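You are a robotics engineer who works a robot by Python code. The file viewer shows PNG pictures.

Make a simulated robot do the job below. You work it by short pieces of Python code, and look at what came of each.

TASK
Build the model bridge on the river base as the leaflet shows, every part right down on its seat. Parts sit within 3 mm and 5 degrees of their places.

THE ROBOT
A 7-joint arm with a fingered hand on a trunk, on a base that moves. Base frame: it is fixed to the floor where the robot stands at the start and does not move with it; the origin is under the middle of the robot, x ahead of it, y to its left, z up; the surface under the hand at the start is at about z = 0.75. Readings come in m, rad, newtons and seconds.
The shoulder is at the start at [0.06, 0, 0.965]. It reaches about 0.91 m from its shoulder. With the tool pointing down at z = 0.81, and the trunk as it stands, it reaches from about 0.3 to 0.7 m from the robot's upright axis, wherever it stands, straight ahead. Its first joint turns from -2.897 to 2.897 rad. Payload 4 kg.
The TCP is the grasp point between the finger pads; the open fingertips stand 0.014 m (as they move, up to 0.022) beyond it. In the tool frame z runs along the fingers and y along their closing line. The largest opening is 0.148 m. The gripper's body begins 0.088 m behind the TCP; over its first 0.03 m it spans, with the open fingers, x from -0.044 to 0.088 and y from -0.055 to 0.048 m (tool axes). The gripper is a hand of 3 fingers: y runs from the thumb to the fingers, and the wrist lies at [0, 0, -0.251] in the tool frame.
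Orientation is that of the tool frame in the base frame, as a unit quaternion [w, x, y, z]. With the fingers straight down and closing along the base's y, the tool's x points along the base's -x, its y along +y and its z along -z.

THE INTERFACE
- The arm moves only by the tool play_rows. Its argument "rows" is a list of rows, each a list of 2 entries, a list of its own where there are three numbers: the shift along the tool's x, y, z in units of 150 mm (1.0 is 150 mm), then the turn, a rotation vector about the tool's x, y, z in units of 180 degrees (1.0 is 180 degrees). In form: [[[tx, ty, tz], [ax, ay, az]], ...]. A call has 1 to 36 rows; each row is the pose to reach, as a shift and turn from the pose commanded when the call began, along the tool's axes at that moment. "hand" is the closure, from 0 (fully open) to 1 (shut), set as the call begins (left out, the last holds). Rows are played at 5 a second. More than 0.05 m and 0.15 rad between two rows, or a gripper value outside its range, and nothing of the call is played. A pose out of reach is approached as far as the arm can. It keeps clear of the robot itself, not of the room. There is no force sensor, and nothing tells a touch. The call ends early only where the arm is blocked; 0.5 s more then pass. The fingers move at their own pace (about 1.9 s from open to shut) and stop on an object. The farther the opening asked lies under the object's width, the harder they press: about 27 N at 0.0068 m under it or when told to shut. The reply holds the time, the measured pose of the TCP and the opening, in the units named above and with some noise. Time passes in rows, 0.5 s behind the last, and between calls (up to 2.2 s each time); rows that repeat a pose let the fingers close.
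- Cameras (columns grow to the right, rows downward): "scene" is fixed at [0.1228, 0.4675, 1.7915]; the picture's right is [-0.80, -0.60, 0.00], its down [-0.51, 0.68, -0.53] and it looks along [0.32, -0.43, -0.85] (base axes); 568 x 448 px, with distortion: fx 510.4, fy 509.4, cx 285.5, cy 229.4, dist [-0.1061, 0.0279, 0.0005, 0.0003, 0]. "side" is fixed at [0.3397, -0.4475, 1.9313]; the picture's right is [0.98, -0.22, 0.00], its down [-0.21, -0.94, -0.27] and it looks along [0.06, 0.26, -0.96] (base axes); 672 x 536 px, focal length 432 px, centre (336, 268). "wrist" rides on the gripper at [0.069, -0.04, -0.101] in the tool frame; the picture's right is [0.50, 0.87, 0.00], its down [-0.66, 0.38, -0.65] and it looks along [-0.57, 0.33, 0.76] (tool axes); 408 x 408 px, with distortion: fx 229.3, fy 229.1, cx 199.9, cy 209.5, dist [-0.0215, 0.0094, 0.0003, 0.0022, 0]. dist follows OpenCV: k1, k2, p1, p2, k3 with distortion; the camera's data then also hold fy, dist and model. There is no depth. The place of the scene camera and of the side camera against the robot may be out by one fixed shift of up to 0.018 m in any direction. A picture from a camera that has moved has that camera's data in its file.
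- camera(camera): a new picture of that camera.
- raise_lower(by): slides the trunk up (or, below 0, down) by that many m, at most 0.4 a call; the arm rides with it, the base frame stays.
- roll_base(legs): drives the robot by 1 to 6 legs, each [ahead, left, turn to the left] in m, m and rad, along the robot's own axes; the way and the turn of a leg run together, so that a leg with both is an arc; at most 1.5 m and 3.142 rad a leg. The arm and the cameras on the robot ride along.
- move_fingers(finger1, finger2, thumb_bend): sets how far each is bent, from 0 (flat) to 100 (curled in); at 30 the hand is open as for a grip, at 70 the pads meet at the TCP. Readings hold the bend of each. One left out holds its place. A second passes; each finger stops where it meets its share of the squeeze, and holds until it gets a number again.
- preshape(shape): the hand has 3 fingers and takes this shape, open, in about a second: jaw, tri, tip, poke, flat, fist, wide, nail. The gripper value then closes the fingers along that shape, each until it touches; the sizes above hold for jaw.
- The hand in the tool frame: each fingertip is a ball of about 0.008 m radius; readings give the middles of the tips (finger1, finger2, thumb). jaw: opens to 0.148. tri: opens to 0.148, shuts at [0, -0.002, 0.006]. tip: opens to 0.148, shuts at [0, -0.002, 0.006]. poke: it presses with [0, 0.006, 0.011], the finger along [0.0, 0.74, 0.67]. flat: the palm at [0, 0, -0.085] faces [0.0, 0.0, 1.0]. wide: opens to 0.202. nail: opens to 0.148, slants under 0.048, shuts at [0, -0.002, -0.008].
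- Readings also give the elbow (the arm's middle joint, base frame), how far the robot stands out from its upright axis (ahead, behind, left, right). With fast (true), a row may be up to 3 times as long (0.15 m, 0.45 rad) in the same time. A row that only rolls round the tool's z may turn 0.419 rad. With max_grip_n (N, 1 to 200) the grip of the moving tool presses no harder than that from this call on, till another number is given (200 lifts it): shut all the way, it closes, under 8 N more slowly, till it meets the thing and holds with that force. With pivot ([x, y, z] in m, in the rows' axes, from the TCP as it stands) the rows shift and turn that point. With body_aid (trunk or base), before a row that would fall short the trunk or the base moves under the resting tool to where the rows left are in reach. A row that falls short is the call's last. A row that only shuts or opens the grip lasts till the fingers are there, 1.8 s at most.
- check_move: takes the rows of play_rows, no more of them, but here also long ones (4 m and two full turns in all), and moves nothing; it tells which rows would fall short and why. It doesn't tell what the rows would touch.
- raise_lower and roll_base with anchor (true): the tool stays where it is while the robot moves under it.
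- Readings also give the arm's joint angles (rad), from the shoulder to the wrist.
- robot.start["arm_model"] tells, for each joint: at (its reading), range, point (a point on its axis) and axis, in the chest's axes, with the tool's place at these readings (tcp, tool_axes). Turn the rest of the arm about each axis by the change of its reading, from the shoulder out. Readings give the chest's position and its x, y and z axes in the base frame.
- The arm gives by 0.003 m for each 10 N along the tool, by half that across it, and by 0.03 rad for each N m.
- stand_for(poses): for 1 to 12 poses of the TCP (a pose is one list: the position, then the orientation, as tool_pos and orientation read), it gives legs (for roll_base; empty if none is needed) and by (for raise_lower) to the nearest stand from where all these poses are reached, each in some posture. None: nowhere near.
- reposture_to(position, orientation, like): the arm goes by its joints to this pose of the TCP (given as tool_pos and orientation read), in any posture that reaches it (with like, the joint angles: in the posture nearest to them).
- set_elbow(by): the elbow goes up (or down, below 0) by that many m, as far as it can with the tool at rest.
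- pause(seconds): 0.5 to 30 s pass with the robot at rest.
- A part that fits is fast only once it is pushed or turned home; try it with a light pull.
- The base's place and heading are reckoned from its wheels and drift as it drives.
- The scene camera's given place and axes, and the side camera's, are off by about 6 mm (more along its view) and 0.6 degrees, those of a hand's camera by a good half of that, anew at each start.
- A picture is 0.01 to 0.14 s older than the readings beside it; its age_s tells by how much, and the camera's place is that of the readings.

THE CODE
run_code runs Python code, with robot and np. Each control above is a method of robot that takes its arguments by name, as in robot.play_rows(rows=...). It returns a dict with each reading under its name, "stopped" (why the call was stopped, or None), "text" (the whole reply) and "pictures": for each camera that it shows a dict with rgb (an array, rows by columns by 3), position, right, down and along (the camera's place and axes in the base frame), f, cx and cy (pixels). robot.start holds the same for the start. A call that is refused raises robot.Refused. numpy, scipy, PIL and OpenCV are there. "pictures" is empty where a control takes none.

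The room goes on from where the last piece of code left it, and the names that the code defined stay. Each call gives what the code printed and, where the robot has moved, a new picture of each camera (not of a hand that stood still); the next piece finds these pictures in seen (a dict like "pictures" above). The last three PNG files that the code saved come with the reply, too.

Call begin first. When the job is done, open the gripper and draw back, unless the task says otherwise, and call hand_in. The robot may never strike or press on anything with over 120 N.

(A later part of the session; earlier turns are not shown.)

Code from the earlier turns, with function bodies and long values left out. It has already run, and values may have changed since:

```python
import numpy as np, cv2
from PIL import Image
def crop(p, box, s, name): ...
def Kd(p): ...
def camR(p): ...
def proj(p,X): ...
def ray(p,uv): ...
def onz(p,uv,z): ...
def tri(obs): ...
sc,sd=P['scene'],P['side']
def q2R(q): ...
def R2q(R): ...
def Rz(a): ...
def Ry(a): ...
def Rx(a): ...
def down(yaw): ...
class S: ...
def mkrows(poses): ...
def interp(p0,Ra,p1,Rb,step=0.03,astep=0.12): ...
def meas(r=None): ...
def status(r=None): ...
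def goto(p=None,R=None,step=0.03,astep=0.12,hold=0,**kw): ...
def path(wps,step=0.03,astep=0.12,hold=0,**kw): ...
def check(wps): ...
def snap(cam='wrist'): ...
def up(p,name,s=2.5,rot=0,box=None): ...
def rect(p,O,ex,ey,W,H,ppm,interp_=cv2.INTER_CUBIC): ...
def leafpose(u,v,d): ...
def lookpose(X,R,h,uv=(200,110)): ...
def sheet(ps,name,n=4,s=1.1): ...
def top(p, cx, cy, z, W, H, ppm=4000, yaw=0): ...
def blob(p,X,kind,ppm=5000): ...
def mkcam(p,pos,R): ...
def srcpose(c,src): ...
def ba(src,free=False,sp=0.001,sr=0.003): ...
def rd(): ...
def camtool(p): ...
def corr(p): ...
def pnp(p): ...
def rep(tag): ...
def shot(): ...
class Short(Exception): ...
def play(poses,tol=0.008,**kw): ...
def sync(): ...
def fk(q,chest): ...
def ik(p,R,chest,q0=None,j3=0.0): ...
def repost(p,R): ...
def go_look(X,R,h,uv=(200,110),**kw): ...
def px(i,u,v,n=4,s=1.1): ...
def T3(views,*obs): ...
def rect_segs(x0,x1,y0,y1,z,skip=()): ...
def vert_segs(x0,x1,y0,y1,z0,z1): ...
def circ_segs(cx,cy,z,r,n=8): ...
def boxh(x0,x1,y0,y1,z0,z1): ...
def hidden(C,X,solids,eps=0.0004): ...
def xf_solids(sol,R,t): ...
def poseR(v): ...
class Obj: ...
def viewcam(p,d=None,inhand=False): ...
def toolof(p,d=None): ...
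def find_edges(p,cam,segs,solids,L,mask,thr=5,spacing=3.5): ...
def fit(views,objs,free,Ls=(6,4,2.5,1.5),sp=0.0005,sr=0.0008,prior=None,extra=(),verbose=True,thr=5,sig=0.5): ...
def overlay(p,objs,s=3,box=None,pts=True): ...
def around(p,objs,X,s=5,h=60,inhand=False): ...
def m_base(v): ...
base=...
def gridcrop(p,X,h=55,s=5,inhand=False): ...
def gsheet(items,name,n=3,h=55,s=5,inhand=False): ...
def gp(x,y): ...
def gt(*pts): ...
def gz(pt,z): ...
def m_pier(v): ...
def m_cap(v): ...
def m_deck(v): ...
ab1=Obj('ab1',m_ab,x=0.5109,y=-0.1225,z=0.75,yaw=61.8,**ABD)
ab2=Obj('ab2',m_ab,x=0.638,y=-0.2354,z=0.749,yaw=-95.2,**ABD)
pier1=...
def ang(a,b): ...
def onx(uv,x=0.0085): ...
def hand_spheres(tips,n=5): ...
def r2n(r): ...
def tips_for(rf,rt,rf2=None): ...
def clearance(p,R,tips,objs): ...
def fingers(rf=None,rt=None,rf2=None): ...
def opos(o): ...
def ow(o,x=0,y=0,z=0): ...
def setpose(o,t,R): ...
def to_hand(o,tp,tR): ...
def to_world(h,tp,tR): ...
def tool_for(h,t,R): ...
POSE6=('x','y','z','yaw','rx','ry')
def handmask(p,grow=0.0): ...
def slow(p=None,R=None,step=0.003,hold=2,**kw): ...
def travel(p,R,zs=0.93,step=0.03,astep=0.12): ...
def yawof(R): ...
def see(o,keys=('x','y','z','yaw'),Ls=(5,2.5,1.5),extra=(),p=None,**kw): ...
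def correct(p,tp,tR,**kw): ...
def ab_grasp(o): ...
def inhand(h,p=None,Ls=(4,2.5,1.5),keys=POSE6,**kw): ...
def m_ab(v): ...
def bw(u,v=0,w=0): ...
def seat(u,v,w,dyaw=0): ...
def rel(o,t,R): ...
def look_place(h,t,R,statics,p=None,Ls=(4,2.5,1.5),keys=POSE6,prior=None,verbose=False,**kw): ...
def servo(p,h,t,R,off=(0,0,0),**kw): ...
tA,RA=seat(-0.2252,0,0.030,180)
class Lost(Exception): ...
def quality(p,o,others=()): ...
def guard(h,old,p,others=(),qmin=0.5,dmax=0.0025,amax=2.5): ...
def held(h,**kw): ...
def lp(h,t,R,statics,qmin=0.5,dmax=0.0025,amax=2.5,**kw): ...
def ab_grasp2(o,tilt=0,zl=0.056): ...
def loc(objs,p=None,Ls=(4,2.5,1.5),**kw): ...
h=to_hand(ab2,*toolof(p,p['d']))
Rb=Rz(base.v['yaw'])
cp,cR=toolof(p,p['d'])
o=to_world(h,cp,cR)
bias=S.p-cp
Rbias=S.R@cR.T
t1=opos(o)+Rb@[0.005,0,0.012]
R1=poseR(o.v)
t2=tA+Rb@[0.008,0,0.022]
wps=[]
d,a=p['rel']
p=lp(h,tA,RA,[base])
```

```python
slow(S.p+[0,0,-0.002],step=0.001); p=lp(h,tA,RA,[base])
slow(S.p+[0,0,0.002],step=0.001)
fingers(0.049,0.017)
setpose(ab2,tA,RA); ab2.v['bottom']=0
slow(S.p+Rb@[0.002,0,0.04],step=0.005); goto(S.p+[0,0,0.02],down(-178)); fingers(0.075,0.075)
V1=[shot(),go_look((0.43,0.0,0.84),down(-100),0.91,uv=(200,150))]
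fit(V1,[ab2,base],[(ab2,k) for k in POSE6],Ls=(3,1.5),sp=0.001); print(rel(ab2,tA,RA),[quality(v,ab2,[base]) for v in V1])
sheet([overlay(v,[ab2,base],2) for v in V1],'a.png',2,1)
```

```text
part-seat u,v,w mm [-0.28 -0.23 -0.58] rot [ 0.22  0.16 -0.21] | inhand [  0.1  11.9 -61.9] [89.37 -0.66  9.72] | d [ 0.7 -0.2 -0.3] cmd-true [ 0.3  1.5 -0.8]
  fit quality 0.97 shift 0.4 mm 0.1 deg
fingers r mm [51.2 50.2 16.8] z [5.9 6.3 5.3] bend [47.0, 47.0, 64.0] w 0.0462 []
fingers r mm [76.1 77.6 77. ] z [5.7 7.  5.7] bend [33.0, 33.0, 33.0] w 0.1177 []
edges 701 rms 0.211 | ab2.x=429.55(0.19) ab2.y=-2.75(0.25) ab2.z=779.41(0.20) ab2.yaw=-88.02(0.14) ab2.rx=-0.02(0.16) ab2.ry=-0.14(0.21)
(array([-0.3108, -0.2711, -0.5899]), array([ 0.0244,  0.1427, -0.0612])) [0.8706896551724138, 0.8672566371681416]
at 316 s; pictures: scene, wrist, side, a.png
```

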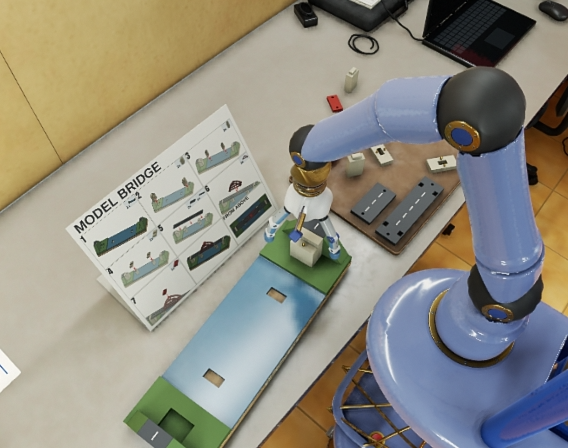

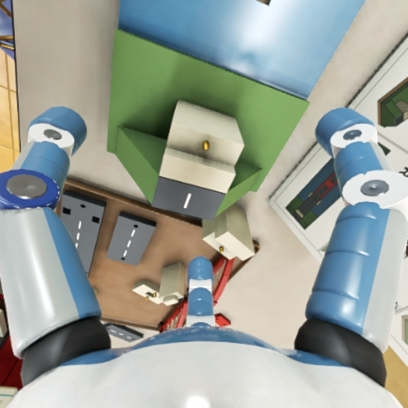

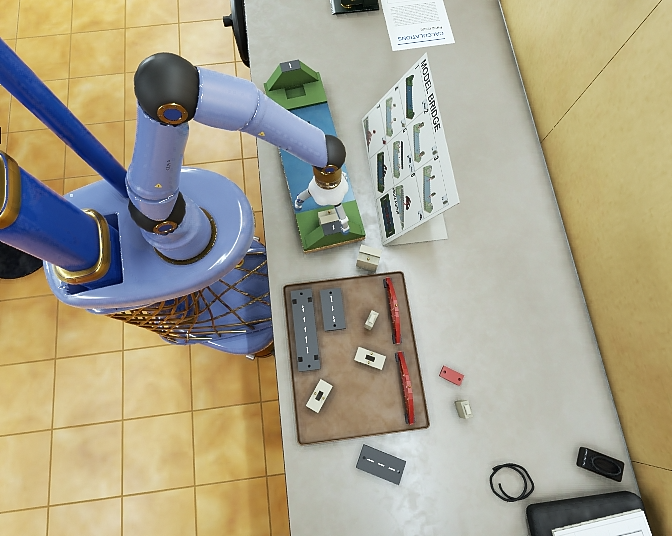

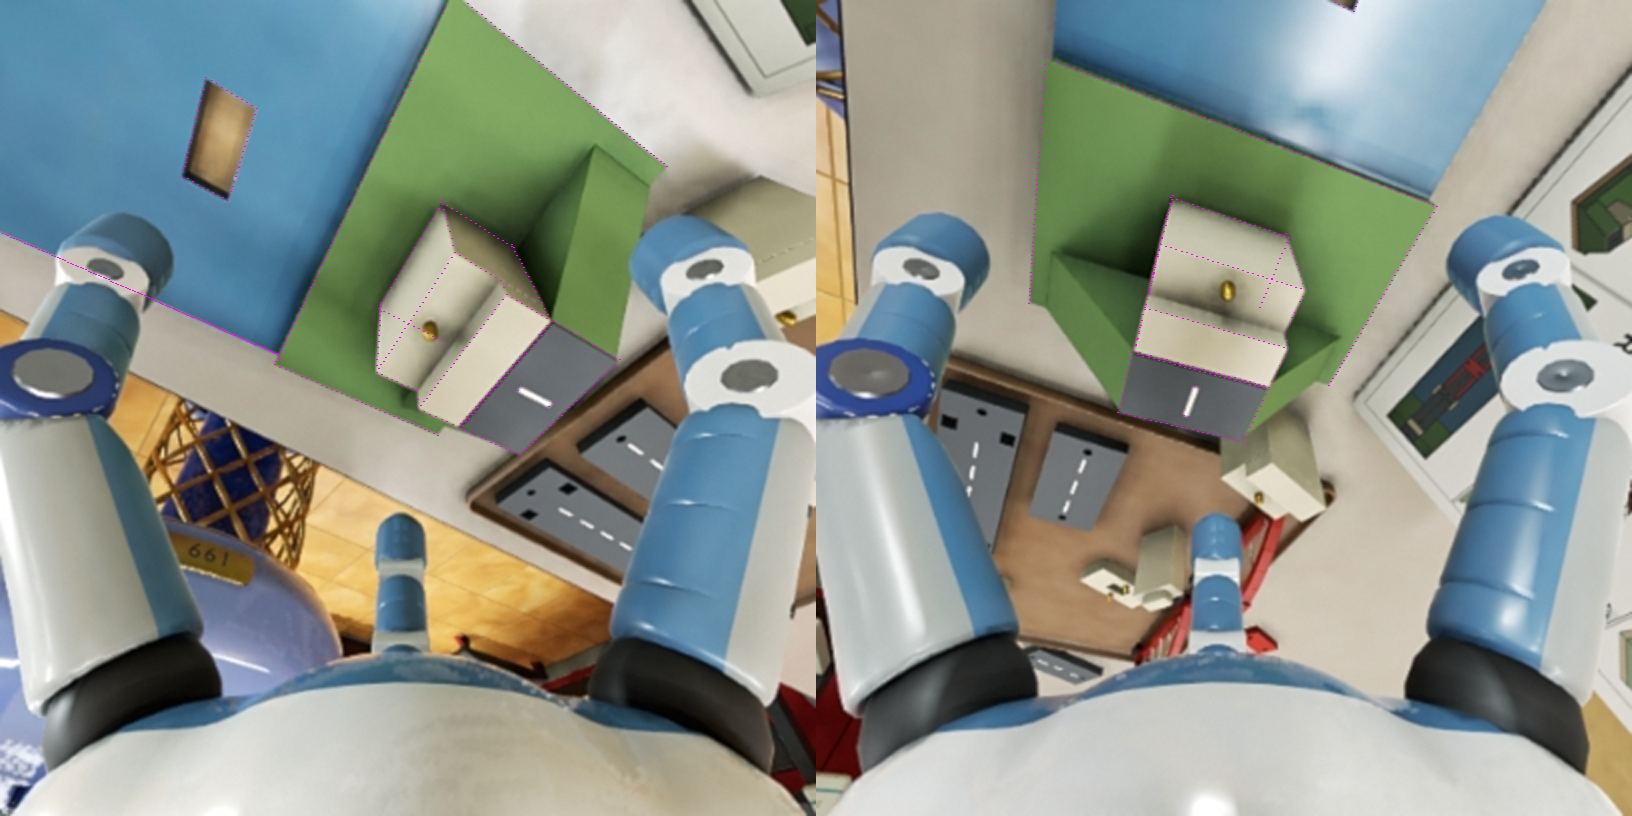

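```python
abA=ab2; abA.name='abA'
ab1.v.update(bottom=0,zc=0.001)
gp_,gR=ab_grasp2(ab1,0)
print(clearance(gp_,gR,tips_for(0.052,0.019),[base,ab1]))
travel(gp_+[0,0,0.09],gR,zs=0.91); fingers(0.051,0.019)
p=see(ab1,prior={'z':0.0005},extra=[base]); gp_,gR=ab_grasp2(ab1,0); correct(p,gp_+[0,0,0.025],gR,step=0.005)
p=see(ab1,prior={'z':0.0005},extra=[base]); gp_,gR=ab_grasp2(ab1,0); print(quality(p,ab1)); correct(p,gp_,gR)
p=see(ab1,prior={'z':0.0005},extra=[base]); h=to_hand(ab1,*toolof(p)); print({k:round(float(h.v[k]),4) for k in POSE6})
assert abs(h.v['x'])<0.002 and abs(h.v['y']-0.019)<0.0025
fingers(0.043,0.010); fingers(0.030,0.007); pa=inhand(h); print(S.last['fingertips'])
for k in range(3):
    slow(S.p+[0,0,0.003],step=0.002); h.v['bottom']=1 if k else 0; pb=inhand(h)
S.last=robot.pause(seconds=3); pb=held(h); print(S.last['fingertips'])
sheet([overlay(x,[h],3,(70,70,340,300)) for x in(pa,pb)],'a.png',2,1)
```

```text
{'base': np.float64(17.7), 'ab1': np.float64(7.7)}
fingers r mm [52.2 52.1 18.7] z [6.5 5.6 6.5] bend [46.0, 46.0, 64.0] w 0.0484 []
edges 96 rms 0.123 | ab1.x=511.13(0.17) ab1.y=-121.68(0.09) ab1.z=749.94(0.36) ab1.yaw=62.04(0.20)
correct mm [  0.3  -0.3 -65.2] deg [ 0.12 -0.25  0.61]
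edges 121 rms 0.121 | ab1.x=510.59(0.14) ab1.y=-123.22(0.07) ab1.z=749.40(0.21) ab1.yaw=62.03(0.15)
0.9291338582677166
correct mm [  1.6   1.3 -24.7] deg [-0.18  0.09 -0.36]
edges 114 rms 0.144 | ab1.x=511.22(0.14) ab1.y=-122.49(0.07) ab1.z=748.03(0.19) ab1.yaw=62.04(0.15)
{'x': -0.0017, 'y': 0.0198, 'z': -0.0609, 'yaw': 90.1386, 'rx': 0.4473, 'ry': 0.0306}
fingers r mm [43.5 44.3 12.2] z [6.2 6.1 5.6] bend [51.0, 51.0, 67.0] w 0.0356 []
fingers r mm [39.8 38.7  5.9] z [8.3 7.2 4.6] bend [53.0, 53.0, 69.0] w 0.0283 []
edges 96 rms 0.124 | ab1H.x=-0.96(0.45) ab1H.y=18.73(0.58) ab1H.z=-61.55(0.27) ab1H.yaw=89.64(0.22) ab1H.rx=0.20(0.27) ab1H.ry=-0.38(0.38)
[[0.0354, 0.0181, 0.0083], [-0.0342, 0.0181, 0.0072], [-0.0005, -0.0059, 0.0046]]
edges 94 rms 0.134 | ab1H.x=-1.10(0.47) ab1H.y=16.12(0.57) ab1H.z=-62.09(0.27) ab1H.yaw=89.70(0.23) ab1H.rx=0.13(0.28) ab1H.ry=2.41(0.38)
edges 117 rms 0.129 | ab1H.x=-0.89(0.19) ab1H.y=16.41(0.29) ab1H.z=-62.26(0.22) ab1H.yaw=89.61(0.18) ab1H.rx=0.02(0.13) ab1H.ry=2.29(0.20)
edges 120 rms 0.111 | ab1H.x=-0.97(0.16) ab1H.y=16.35(0.19) ab1H.z=-62.21(0.22) ab1H.yaw=89.66(0.17) ab1H.rx=0.05(0.11) ab1H.ry=2.31(0.15)
edges 120 rms 0.116 | ab1H.x=-0.95(0.16) ab1H.y=16.35(0.19) ab1H.z=-62.22(0.22) ab1H.yaw=89.64(0.17) ab1H.rx=0.04(0.11) ab1H.ry=2.32(0.15)
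  fit quality 0.86 shift 0.0 mm 0.0 deg
[[0.0354, 0.0181, 0.0083], [-0.0342, 0.0181, 0.0072], [-0.0005, -0.0059, 0.0046]]
at 336 s; pictures: scene, wrist, side, a.png
```

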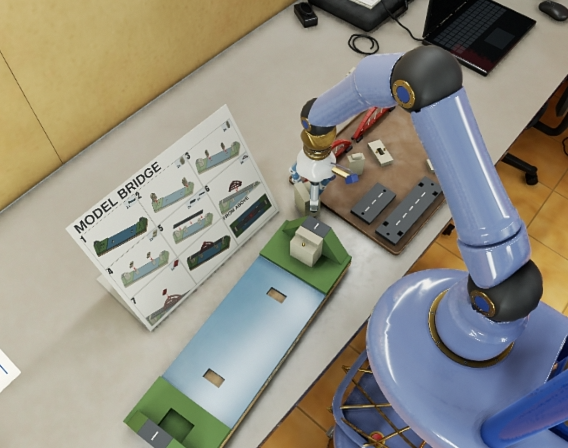

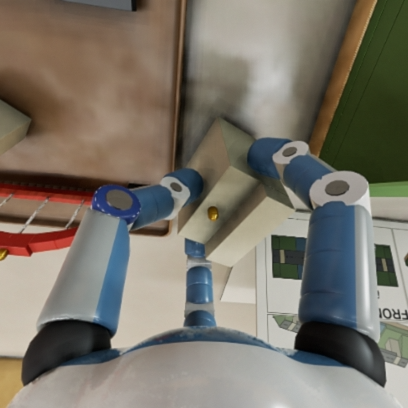

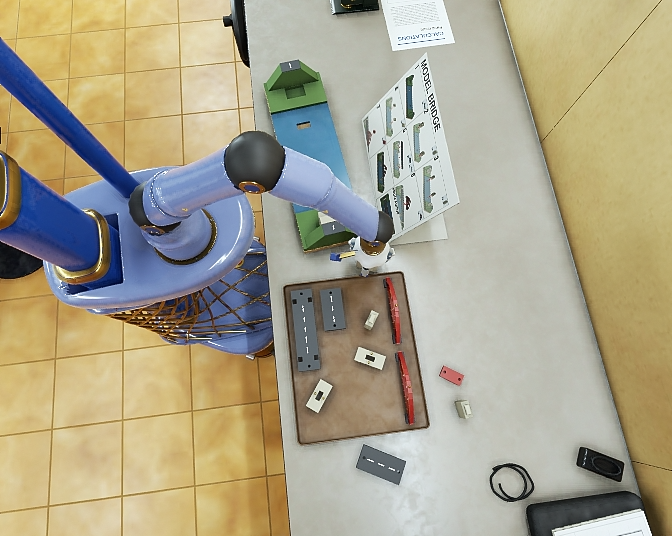

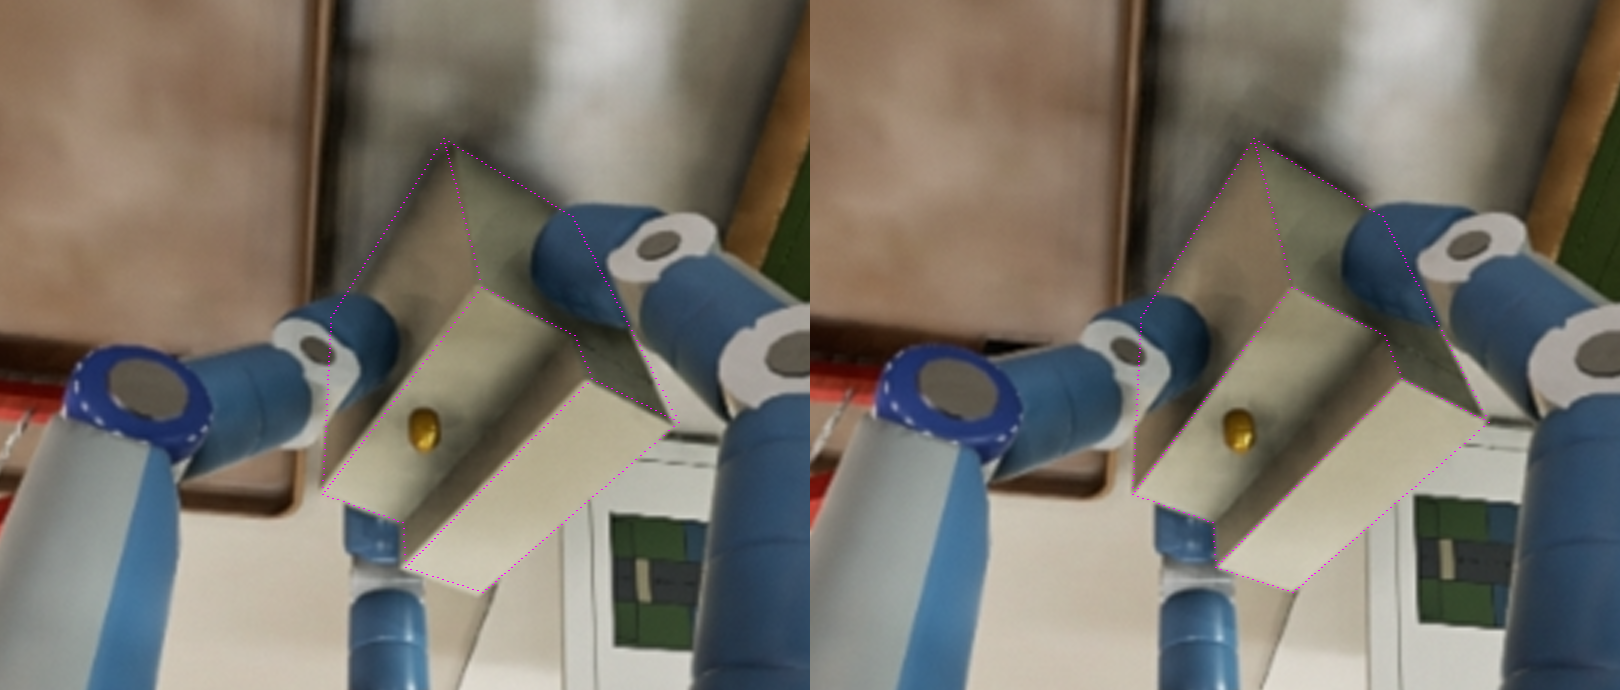

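```python
tB,RB=seat(0.2255,0,0.0294,0)
def via(h,t,R,off,**kw):
    tp,tR=tool_for(h,t+Rz(base.v['yaw'])@np.array(off,float),R); return goto(tp,tR,hold=2,**kw)
goto(np.r_[S.p[:2],0.945],step=0.012,hold=1); held(h)
via(h,tB,RB,(-0.33,-0.02,0.105),step=0.015,astep=0.08); held(h)
via(h,tB,RB,(-0.04,0,0.04),step=0.015); p=lp(h,tB,RB,[base])
servo(p,h,tB,RB,(-0.008,0,0.022),step=0.005); p=lp(h,tB,RB,[base])
print(clearance(*tool_for(h,tB,RB),p['tips'],[base]))
for off in [(-0.002,0,0.015),(-0.0003,0,0.0135),(-0.0002,0,0.013)]:
    servo(p,h,tB,RB,off,step=0.002); p=lp(h,tB,RB,[base])
Image.fromarray(overlay(p,[h,base],3)).save('a.png')
```

```text
edges 139 rms 0.141 | ab1H.x=-1.01(0.19) ab1H.y=15.86(0.11) ab1H.z=-62.20(0.23) ab1H.yaw=89.67(0.15) ab1H.rx=0.03(0.14) ab1H.ry=2.87(0.11)
  fit quality 0.95 shift 0.5 mm 0.6 deg
edges 144 rms 0.179 | ab1H.x=-0.90(0.15) ab1H.y=15.26(0.12) ab1H.z=-62.32(0.18) ab1H.yaw=89.49(0.16) ab1H.rx=-0.06(0.11) ab1H.ry=3.67(0.11)
  fit quality 0.93 shift 0.6 mm 0.8 deg
part-seat u,v,w mm [-42.84   0.09  37.12] rot [ 0.12  1.19 -0.54] | inhand [ -1.2  14.5 -62.1] [89.5  -0.03  4.44] | d [ 1.8 -1.1 -1.6] cmd-true [-0.2  1.6  2.9]
  fit quality 0.94 shift 0.8 mm 0.8 deg
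correct mm [ -1.1  33.6 -15.5] deg [ 1.19 -0.08  0.54]
part-seat u,v,w mm [-7.17 -1.32 21.59] rot [-0.01 -0.1   0.23] | inhand [ -1.2  14.7 -62.2] [89.69 -0.    4.38] | d [ 0.7 -0.  -0.3] cmd-true [-1.4  1.   3.2]
  fit quality 0.91 shift 0.3 mm 0.2 deg
{'base': np.float64(4.7)}
correct mm [-1.6  5.2 -6.6] deg [-0.1   0.01 -0.23]
part-seat u,v,w mm [-1.49 -1.   15.6 ] rot [-0.08 -0.18  0.26] | inhand [ -1.2  14.8 -62.2] [89.73  0.01  4.35] | d [ 0.4 -0.2 -0.1] cmd-true [-2.4  0.7  2.7]
  fit quality 0.89 shift 0.1 mm 0.0 deg
correct mm [-1.1  1.3 -2. ] deg [-0.18  0.07 -0.26]
part-seat u,v,w mm [-0.65 -0.45 13.55] rot [-0.09 -0.09 -0.24] | inhand [ -1.1  14.7 -62.2] [89.74 -0.02  4.38] | d [ 0.5 -0.3 -0.2] cmd-true [-2.7  1.1  2.7]
  fit quality 0.91 shift 0.1 mm 0.0 deg
correct mm [-0.3  0.5 -0.5] deg [-0.1   0.08  0.24]
part-seat u,v,w mm [ 0.17  0.16 12.73] rot [-0.16  0.15  0.19] | inhand [ -1.   14.5 -62.1] [89.67 -0.11  4.54] | d [0.2 1.2 0. ] cmd-true [-2.4  0.5  3. ]
  fit quality 0.93 shift 0.3 mm 0.2 deg
at 352 s; pictures: scene, wrist, side, a.png
```

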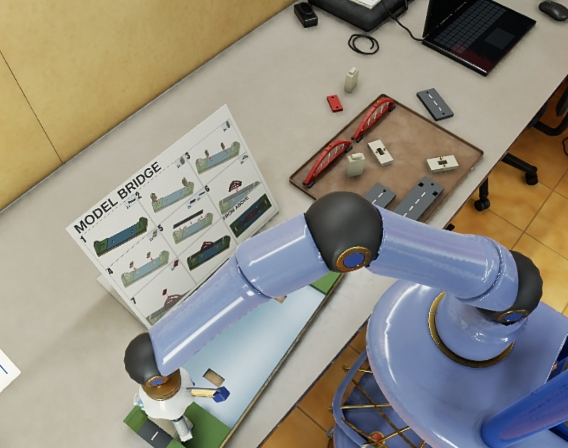

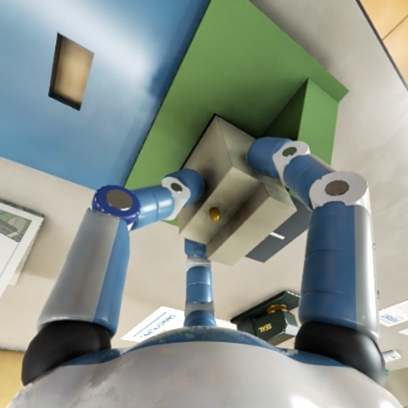

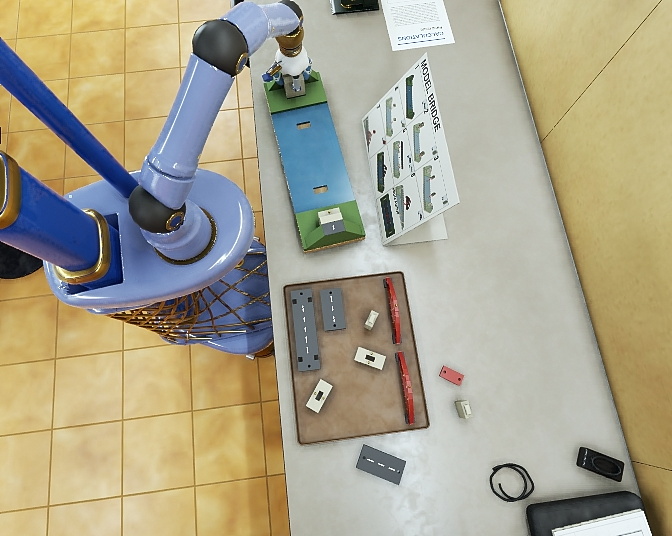

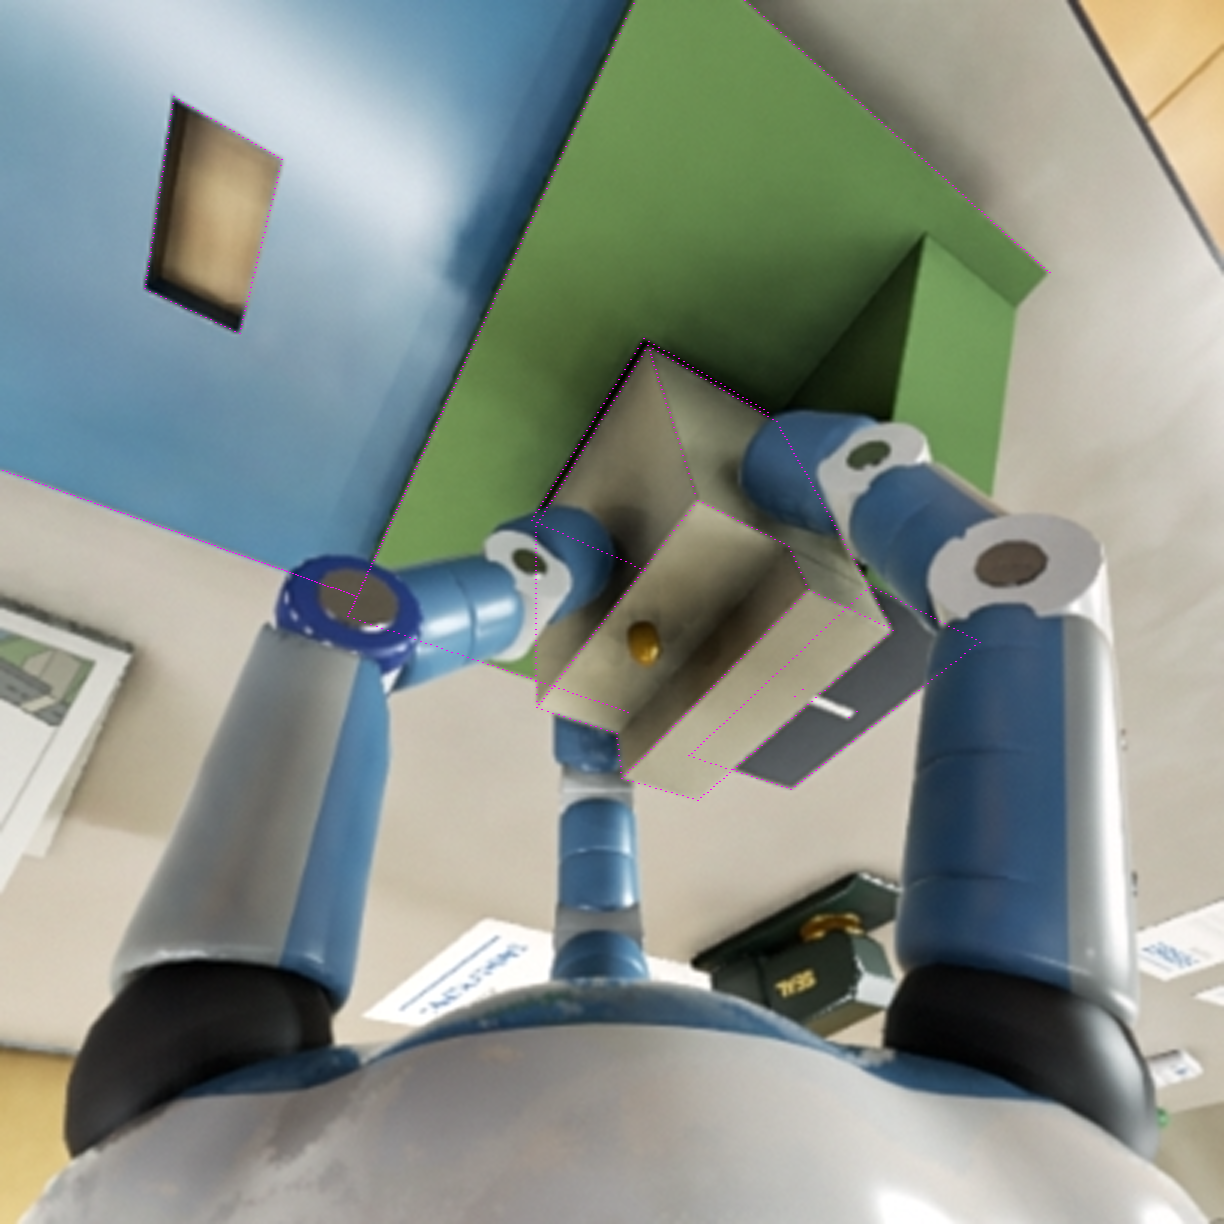

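```python
def lower(h,t,R,statics,p,steps,lat_until=0.0,stall=0.0022,**kw):
    """Go down to each height (m over the seat); while above lat_until the side error is corrected too."""
    z0=S.p[2]-p['rel'][0][2]/1000
    for w_ in steps:
        d=p['rel'][0]/1000
        dp=np.array([0,0,w_+z0-S.p[2]])
        if d[2]>lat_until: dp+=Rz(base.v['yaw'])@np.r_[-0.7*np.clip(d[:2],-0.001,0.001),0]
        slow(S.p+dp,step=0.001); p=lp(h,t,R,statics,**kw)
        lag=p['rel'][0][2]/1000-w_
        if lag>stall: print('STALL at',p['rel'][0][2].round(1)); return p,False
    return p,True
p,ok=lower(h,tB,RB,[base],p,[0.0095],0.011)
h.v['bottom']=0
if ok: p,ok=lower(h,tB,RB,[base],p,[0.006,0.003,0.0005,-0.0015],0.011,stall=0.0025)
if p['rel'][0][2]<0.7:
    slow(S.p+[0,0,0.001],step=0.001); fingers(0.049,0.017)
    abB=ab1; abB.name='abB'; setpose(abB,tB,RB); abB.v['bottom']=0
    slow(S.p+Rb@[-0.002,0,0.04],step=0.005); goto(S.p+[0,0,0.02],down(2)); fingers(0.075,0.075)
    V1=[shot(),go_look(bw(0.22,0,0.09),down(60),0.91,uv=(200,150))]
    fit(V1,[abB,base],[(abB,k) for k in POSE6],Ls=(3,1.5),sp=0.001); print(rel(abB,tB,RB),[quality(v,abB,[base]) for v in V1])
    sheet([overlay(v,[abB],2) for v in V1],'a.png',2,1)
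```

```text
part-seat u,v,w mm [ 0.1  -0.14  9.57] rot [-0.22 -0.2   0.23] | inhand [ -0.9  15.  -62.3] [89.69 -0.13  4.25] | d [ 0.1 -0.   0.3] cmd-true [-2.5  1.   2.9]
  fit quality 0.87 shift 0.5 mm 0.3 deg
part-seat u,v,w mm [-1.41  0.16  6.64] rot [0.33 0.61 0.33] | inhand [ -1.8  13.8 -61.8] [89.75  0.36  5.01] | d [-0.2  0.9  0.1] cmd-true [-3.2  1.2  2.6]
  fit quality 0.94 shift 1.6 mm 0.9 deg
part-seat u,v,w mm [-1.64  0.38  4.42] rot [0.03 0.63 0.28] | inhand [ -1.5  13.7 -61.8] [89.74  0.11  5.04] | d [ 1.4 -0.1 -0.3] cmd-true [-2.6  1.4  1.9]
  fit quality 0.93 shift 0.3 mm 0.3 deg
part-seat u,v,w mm [-1.62  0.73  0.8 ] rot [0.07 0.67 0.2 ] | inhand [ -1.5  13.7 -61.8] [89.67  0.1   5.07] | d [ 0.  -0.1  0.4] cmd-true [-2.3  1.4  2.9]
  fit quality 0.91 shift 0.1 mm 0.1 deg
part-seat u,v,w mm [-1.14  0.71  0.39] rot [0.14 0.36 0.36] | inhand [ -1.6  13.9 -61.7] [89.8   0.2   4.82] | d [0.2 0.1 0.1] cmd-true [-2.4  1.2  1.5]
  fit quality 0.90 shift 0.3 mm 0.3 deg
fingers r mm [51.4 50.8 16.8] z [6.5 6.4 5.6] bend [47.0, 47.0, 65.0] w 0.0466 []
fingers r mm [75.5 76.7 76.6] z [6.  6.4 5.9] bend [33.0, 33.0, 34.0] w 0.117 []
edges 675 rms 0.195 | abB.x=413.04(0.25) abB.y=447.67(0.35) abB.z=779.87(0.20) abB.yaw=92.34(0.16) abB.rx=0.13(0.23) abB.ry=-0.32(0.26)
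(array([-0.3026,  0.4591,  0.4713]), array([ 0.1329, -0.3217,  0.3076])) [0.9130434782608695, 1.0]
at 368 s; pictures: scene, wrist, side, a.png
```

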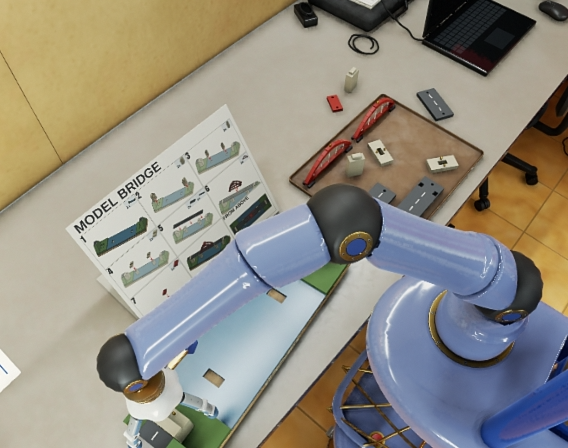

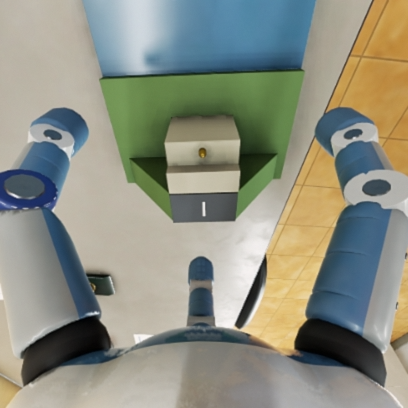

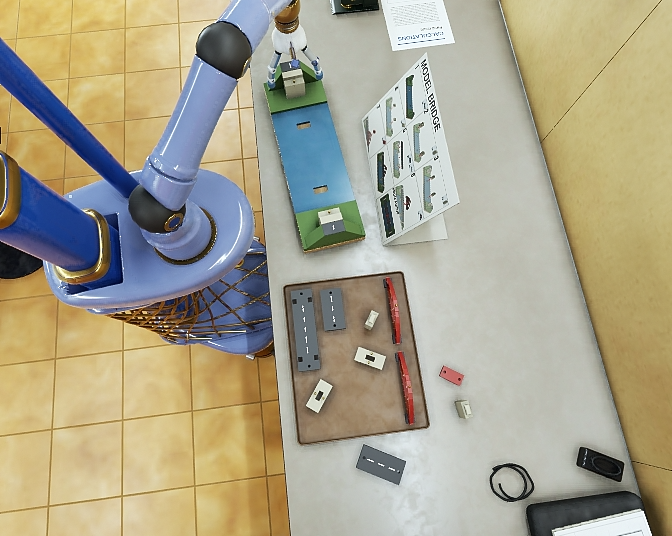

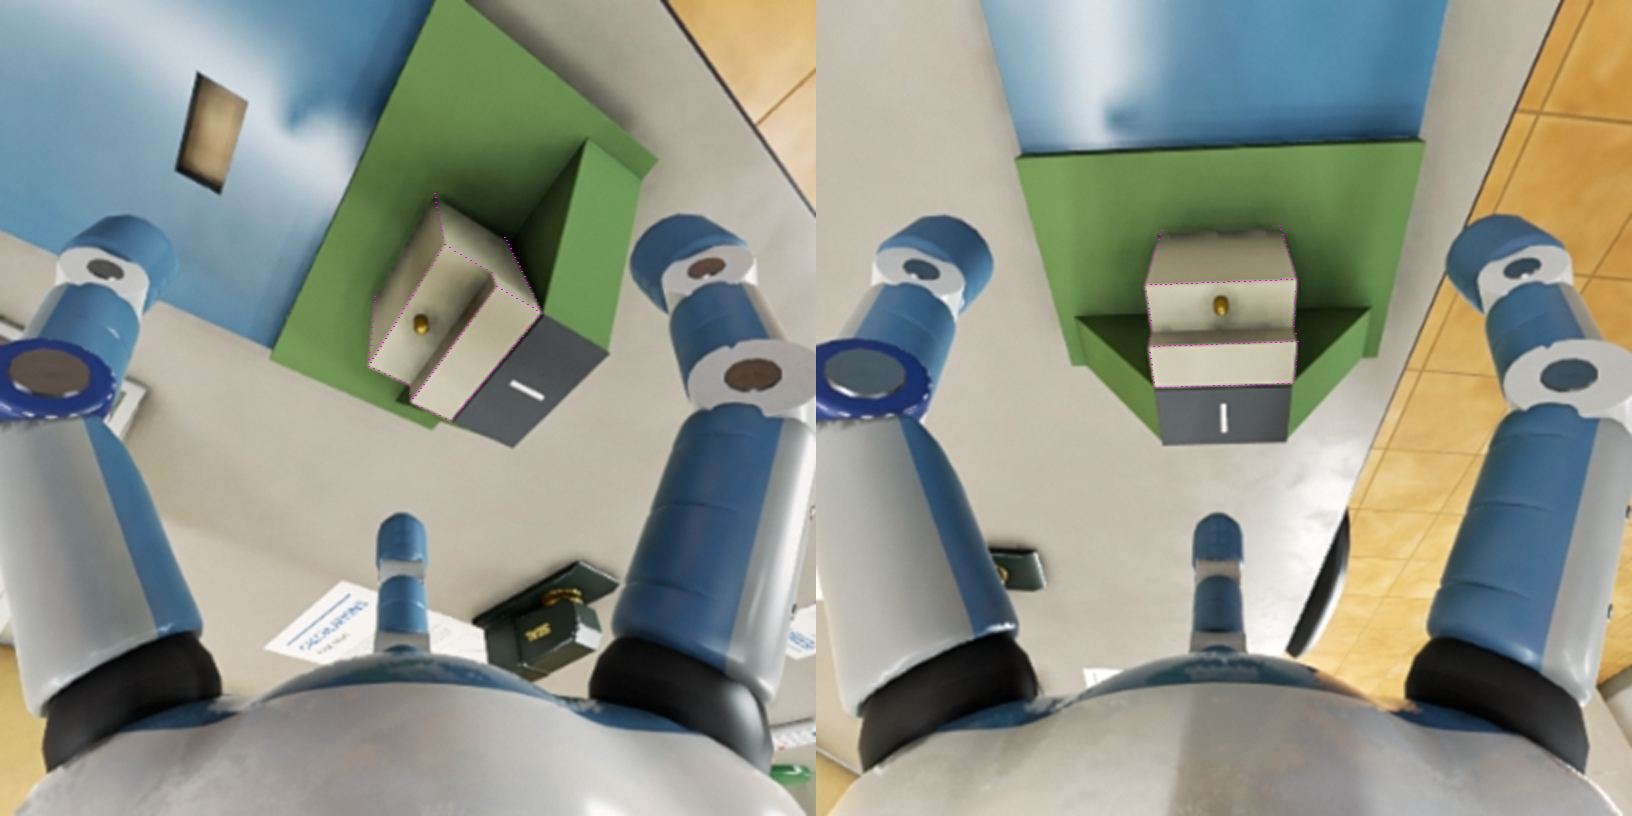

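```python
print('floor things',onz(sc,[(447,230),(482,205),(535,175),(510,160)],0.03))
src7=r'''
def m_pier(v):
    l,w,h,H,tl,tw=v['l']/2,v['w']/2,v['h'],v['H'],v['tl']/2,v['tw']/2
    segs=rect_segs(-l,l,-w,w,h)+vert_segs(-l,l,-w,w,v.get('z0',0.004),h)
    if v.get('bottom',0): segs+=rect_segs(-l,l,-w,w,v['zc'])
    return segs,[boxh(-l,l,-w,w,0,h),boxh(-tl,tl,-tw,tw,0,H)]
def approach(o,graspfun,heights,extra=(),zs=0.91,Ls=(5,2.5,1.5),qmin=0.6):
    gp_,gR=graspfun(o); travel(gp_+[0,0,heights[0]],gR,zs=zs)
    for k,hh in enumerate(list(heights[1:])+[0,None]):
        z=o.v['z']; p=see(o,prior={'z':0.0005},extra=extra,Ls=Ls); q=quality(p,o,extra); print('  quality',round(q,2))
        if q<qmin: approach.p=p; raise Lost()
        if hh is None: break
        gp_,gR=graspfun(o); correct(p,gp_+[0,0,hh],gR,step=0.005 if hh>0 else 0.003); o.v['z']=z
    h=to_hand(o,*toolof(p)); gp_,gR=graspfun(o); cp,cR=toolof(p); o.v['z']=z
    print('inhand',(opos(h)*1000).round(1),np.round([h.v[k] for k in('yaw','rx','ry')],2),'grasp err',((cp-gp_)*1000).round(1))
    return h,p
'''
open('lib_pick.py','w').write(src7); exec(src7)
pier1.model=m_pier; pier1.v.update(z=0.7531,h=0.062,H=0.0705,l=0.020,w=0.040,zc=0.001,yaw=141.22-180)
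def pier_grasp(o):
    gR=down(o.v['yaw']); return ow(o,0,0,0.051)-gR@np.array([0,0.0085,0.006]),gR
travel((0.44,-0.15,0.93),down(-38),zs=0.93); fingers(0.029,0.028)
h,p=approach(pier1,pier_grasp,[0.07,0.03])
Image.fromarray(overlay(p,[h],3)).save('a.png')
```

```text
floor things [[ 0.2497 -0.8162  0.03  ]
 [ 0.185  -1.0219  0.03  ]
 [ 0.0581 -1.3237  0.03  ]
 [ 0.1862 -1.3354  0.03  ]]
fingers r mm [31.  31.  27.4] z [6.2 5.7 5.7] bend [58.0, 58.0, 59.0] w 0.036 []
edges 50 rms 0.202 | pier1.x=479.42(0.27) pier1.y=-290.60(0.13) pier1.z=753.44(0.45) pier1.yaw=-39.02(0.48)
  quality 0.82
correct mm [  3.9   0.2 -42.3] deg [ 0.29 -0.3  -0.1 ]
edges 43 rms 0.243 | pier1.x=479.91(0.31) pier1.y=-290.46(0.13) pier1.z=753.43(0.42) pier1.yaw=-39.74(0.51)
  quality 0.71
correct mm [ -2.    2.3 -27.1] deg [ 0.    0.18 -0.41]
edges 69 rms 0.168 | pier1.x=478.94(0.25) pier1.y=-290.18(0.08) pier1.z=753.77(0.30) pier1.yaw=-38.97(0.32)
  quality 0.86
inhand [  0.3   9.1 -56.2] [ 0.34 -0.11  0.04] grasp err [-0.8 -0.3 -0.8]
at 381 s; pictures: scene, wrist, side, a.png
```

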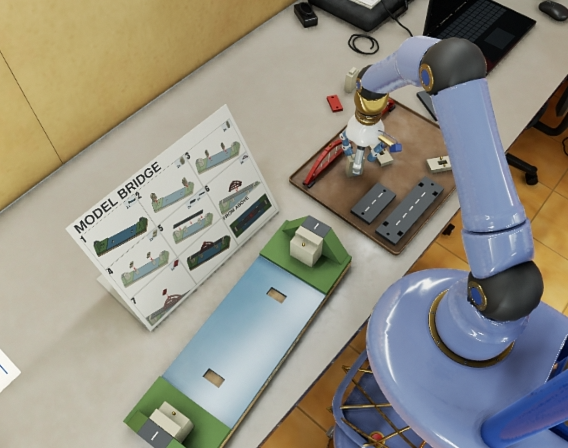

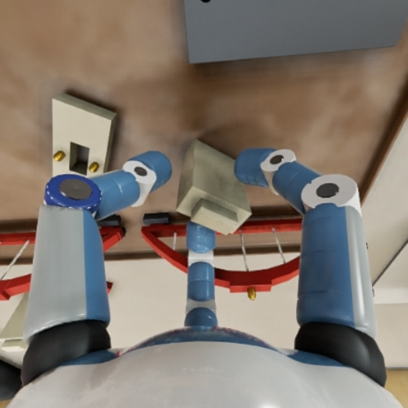

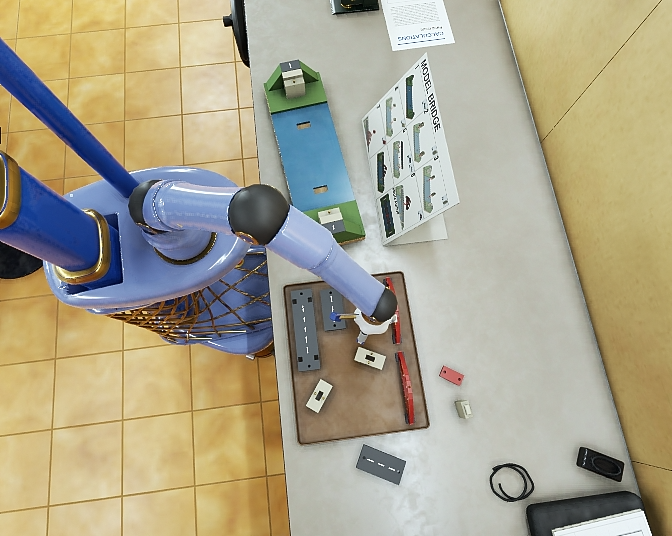

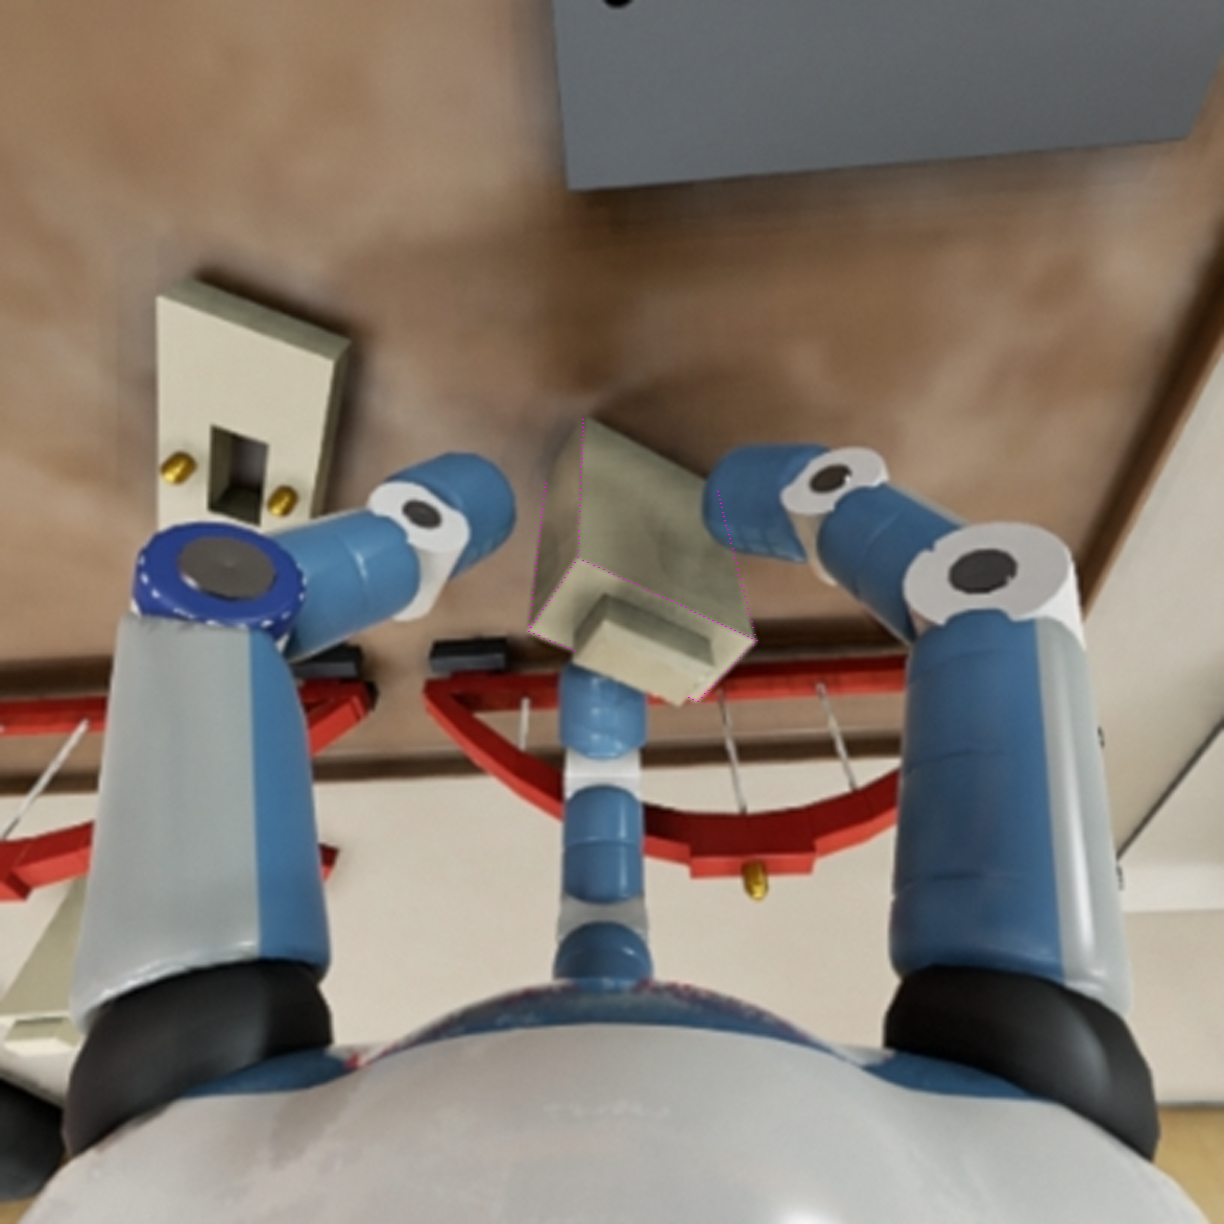

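```python
fingers(0.021,0.020); pa=inhand(h,thr=3)
fingers(0.008,0.009); pa=inhand(h,thr=3); print(S.last['fingertips'])
for k in range(3):
    slow(S.p+[0,0,0.003],step=0.002); h.v['bottom']=1 if k else 0; pb=inhand(h,thr=3)
S.last=robot.pause(seconds=2); pb=held(h); print(S.last['fingertips'])
sheet([overlay(x,[h],5,(120,100,300,270)) for x in(pa,pb)],'a.png',2,1)
```

```text
fingers r mm [20.4 20.7 20.7] z [5.7 6.  5.5] bend [63.0, 63.0, 63.0] w 0.0212 []
edges 58 rms 0.144 | pier1H.x=0.76(1.22) pier1H.y=9.54(0.71) pier1H.z=-55.85(0.48) pier1H.yaw=0.60(0.38) pier1H.rx=0.40(0.50) pier1H.ry=-1.39(0.88)
fingers r mm [16.4 17.3 12.2] z [ 9.6 10.2  7.4] bend [64.0, 63.0, 69.0] w 0.0087 []
edges 26 rms 0.157 | pier1H.x=1.63(4.18) pier1H.y=18.46(0.48) pier1H.z=-49.28(2.03) pier1H.yaw=10.82(1.40) pier1H.rx=12.21(1.70) pier1H.ry=-5.65(2.32)
[[0.0153, 0.0058, 0.0096], [-0.0163, 0.0058, 0.0102], [0.0003, -0.0122, 0.0074]]
edges 25 rms 0.107 | pier1H.x=-4.08(4.18) pier1H.y=16.14(0.55) pier1H.z=-46.14(2.29) pier1H.yaw=13.62(1.15) pier1H.rx=12.87(1.20) pier1H.ry=-3.07(2.21)
edges 35 rms 0.207 | pier1H.x=-5.87(0.55) pier1H.y=15.69(0.36) pier1H.z=-45.08(0.98) pier1H.yaw=13.34(0.98) pier1H.rx=12.69(0.69) pier1H.ry=-2.12(0.31)
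edges 37 rms 0.208 | pier1H.x=-5.93(0.54) pier1H.y=15.62(0.36) pier1H.z=-44.97(0.97) pier1H.yaw=13.36(0.97) pier1H.rx=12.55(0.71) pier1H.ry=-2.12(0.30)
edges 34 rms 0.207 | pier1H.x=-5.83(0.60) pier1H.y=15.51(0.44) pier1H.z=-45.03(1.16) pier1H.yaw=13.22(1.01) pier1H.rx=12.31(0.82) pier1H.ry=-2.13(0.32)
  fit quality 0.67 shift 0.2 mm 0.3 deg
[[0.0153, 0.0058, 0.0096], [-0.0163, 0.0058, 0.0102], [0.0006, -0.0105, 0.0056]]
at 389 s; pictures: scene, wrist, side, a.png
```

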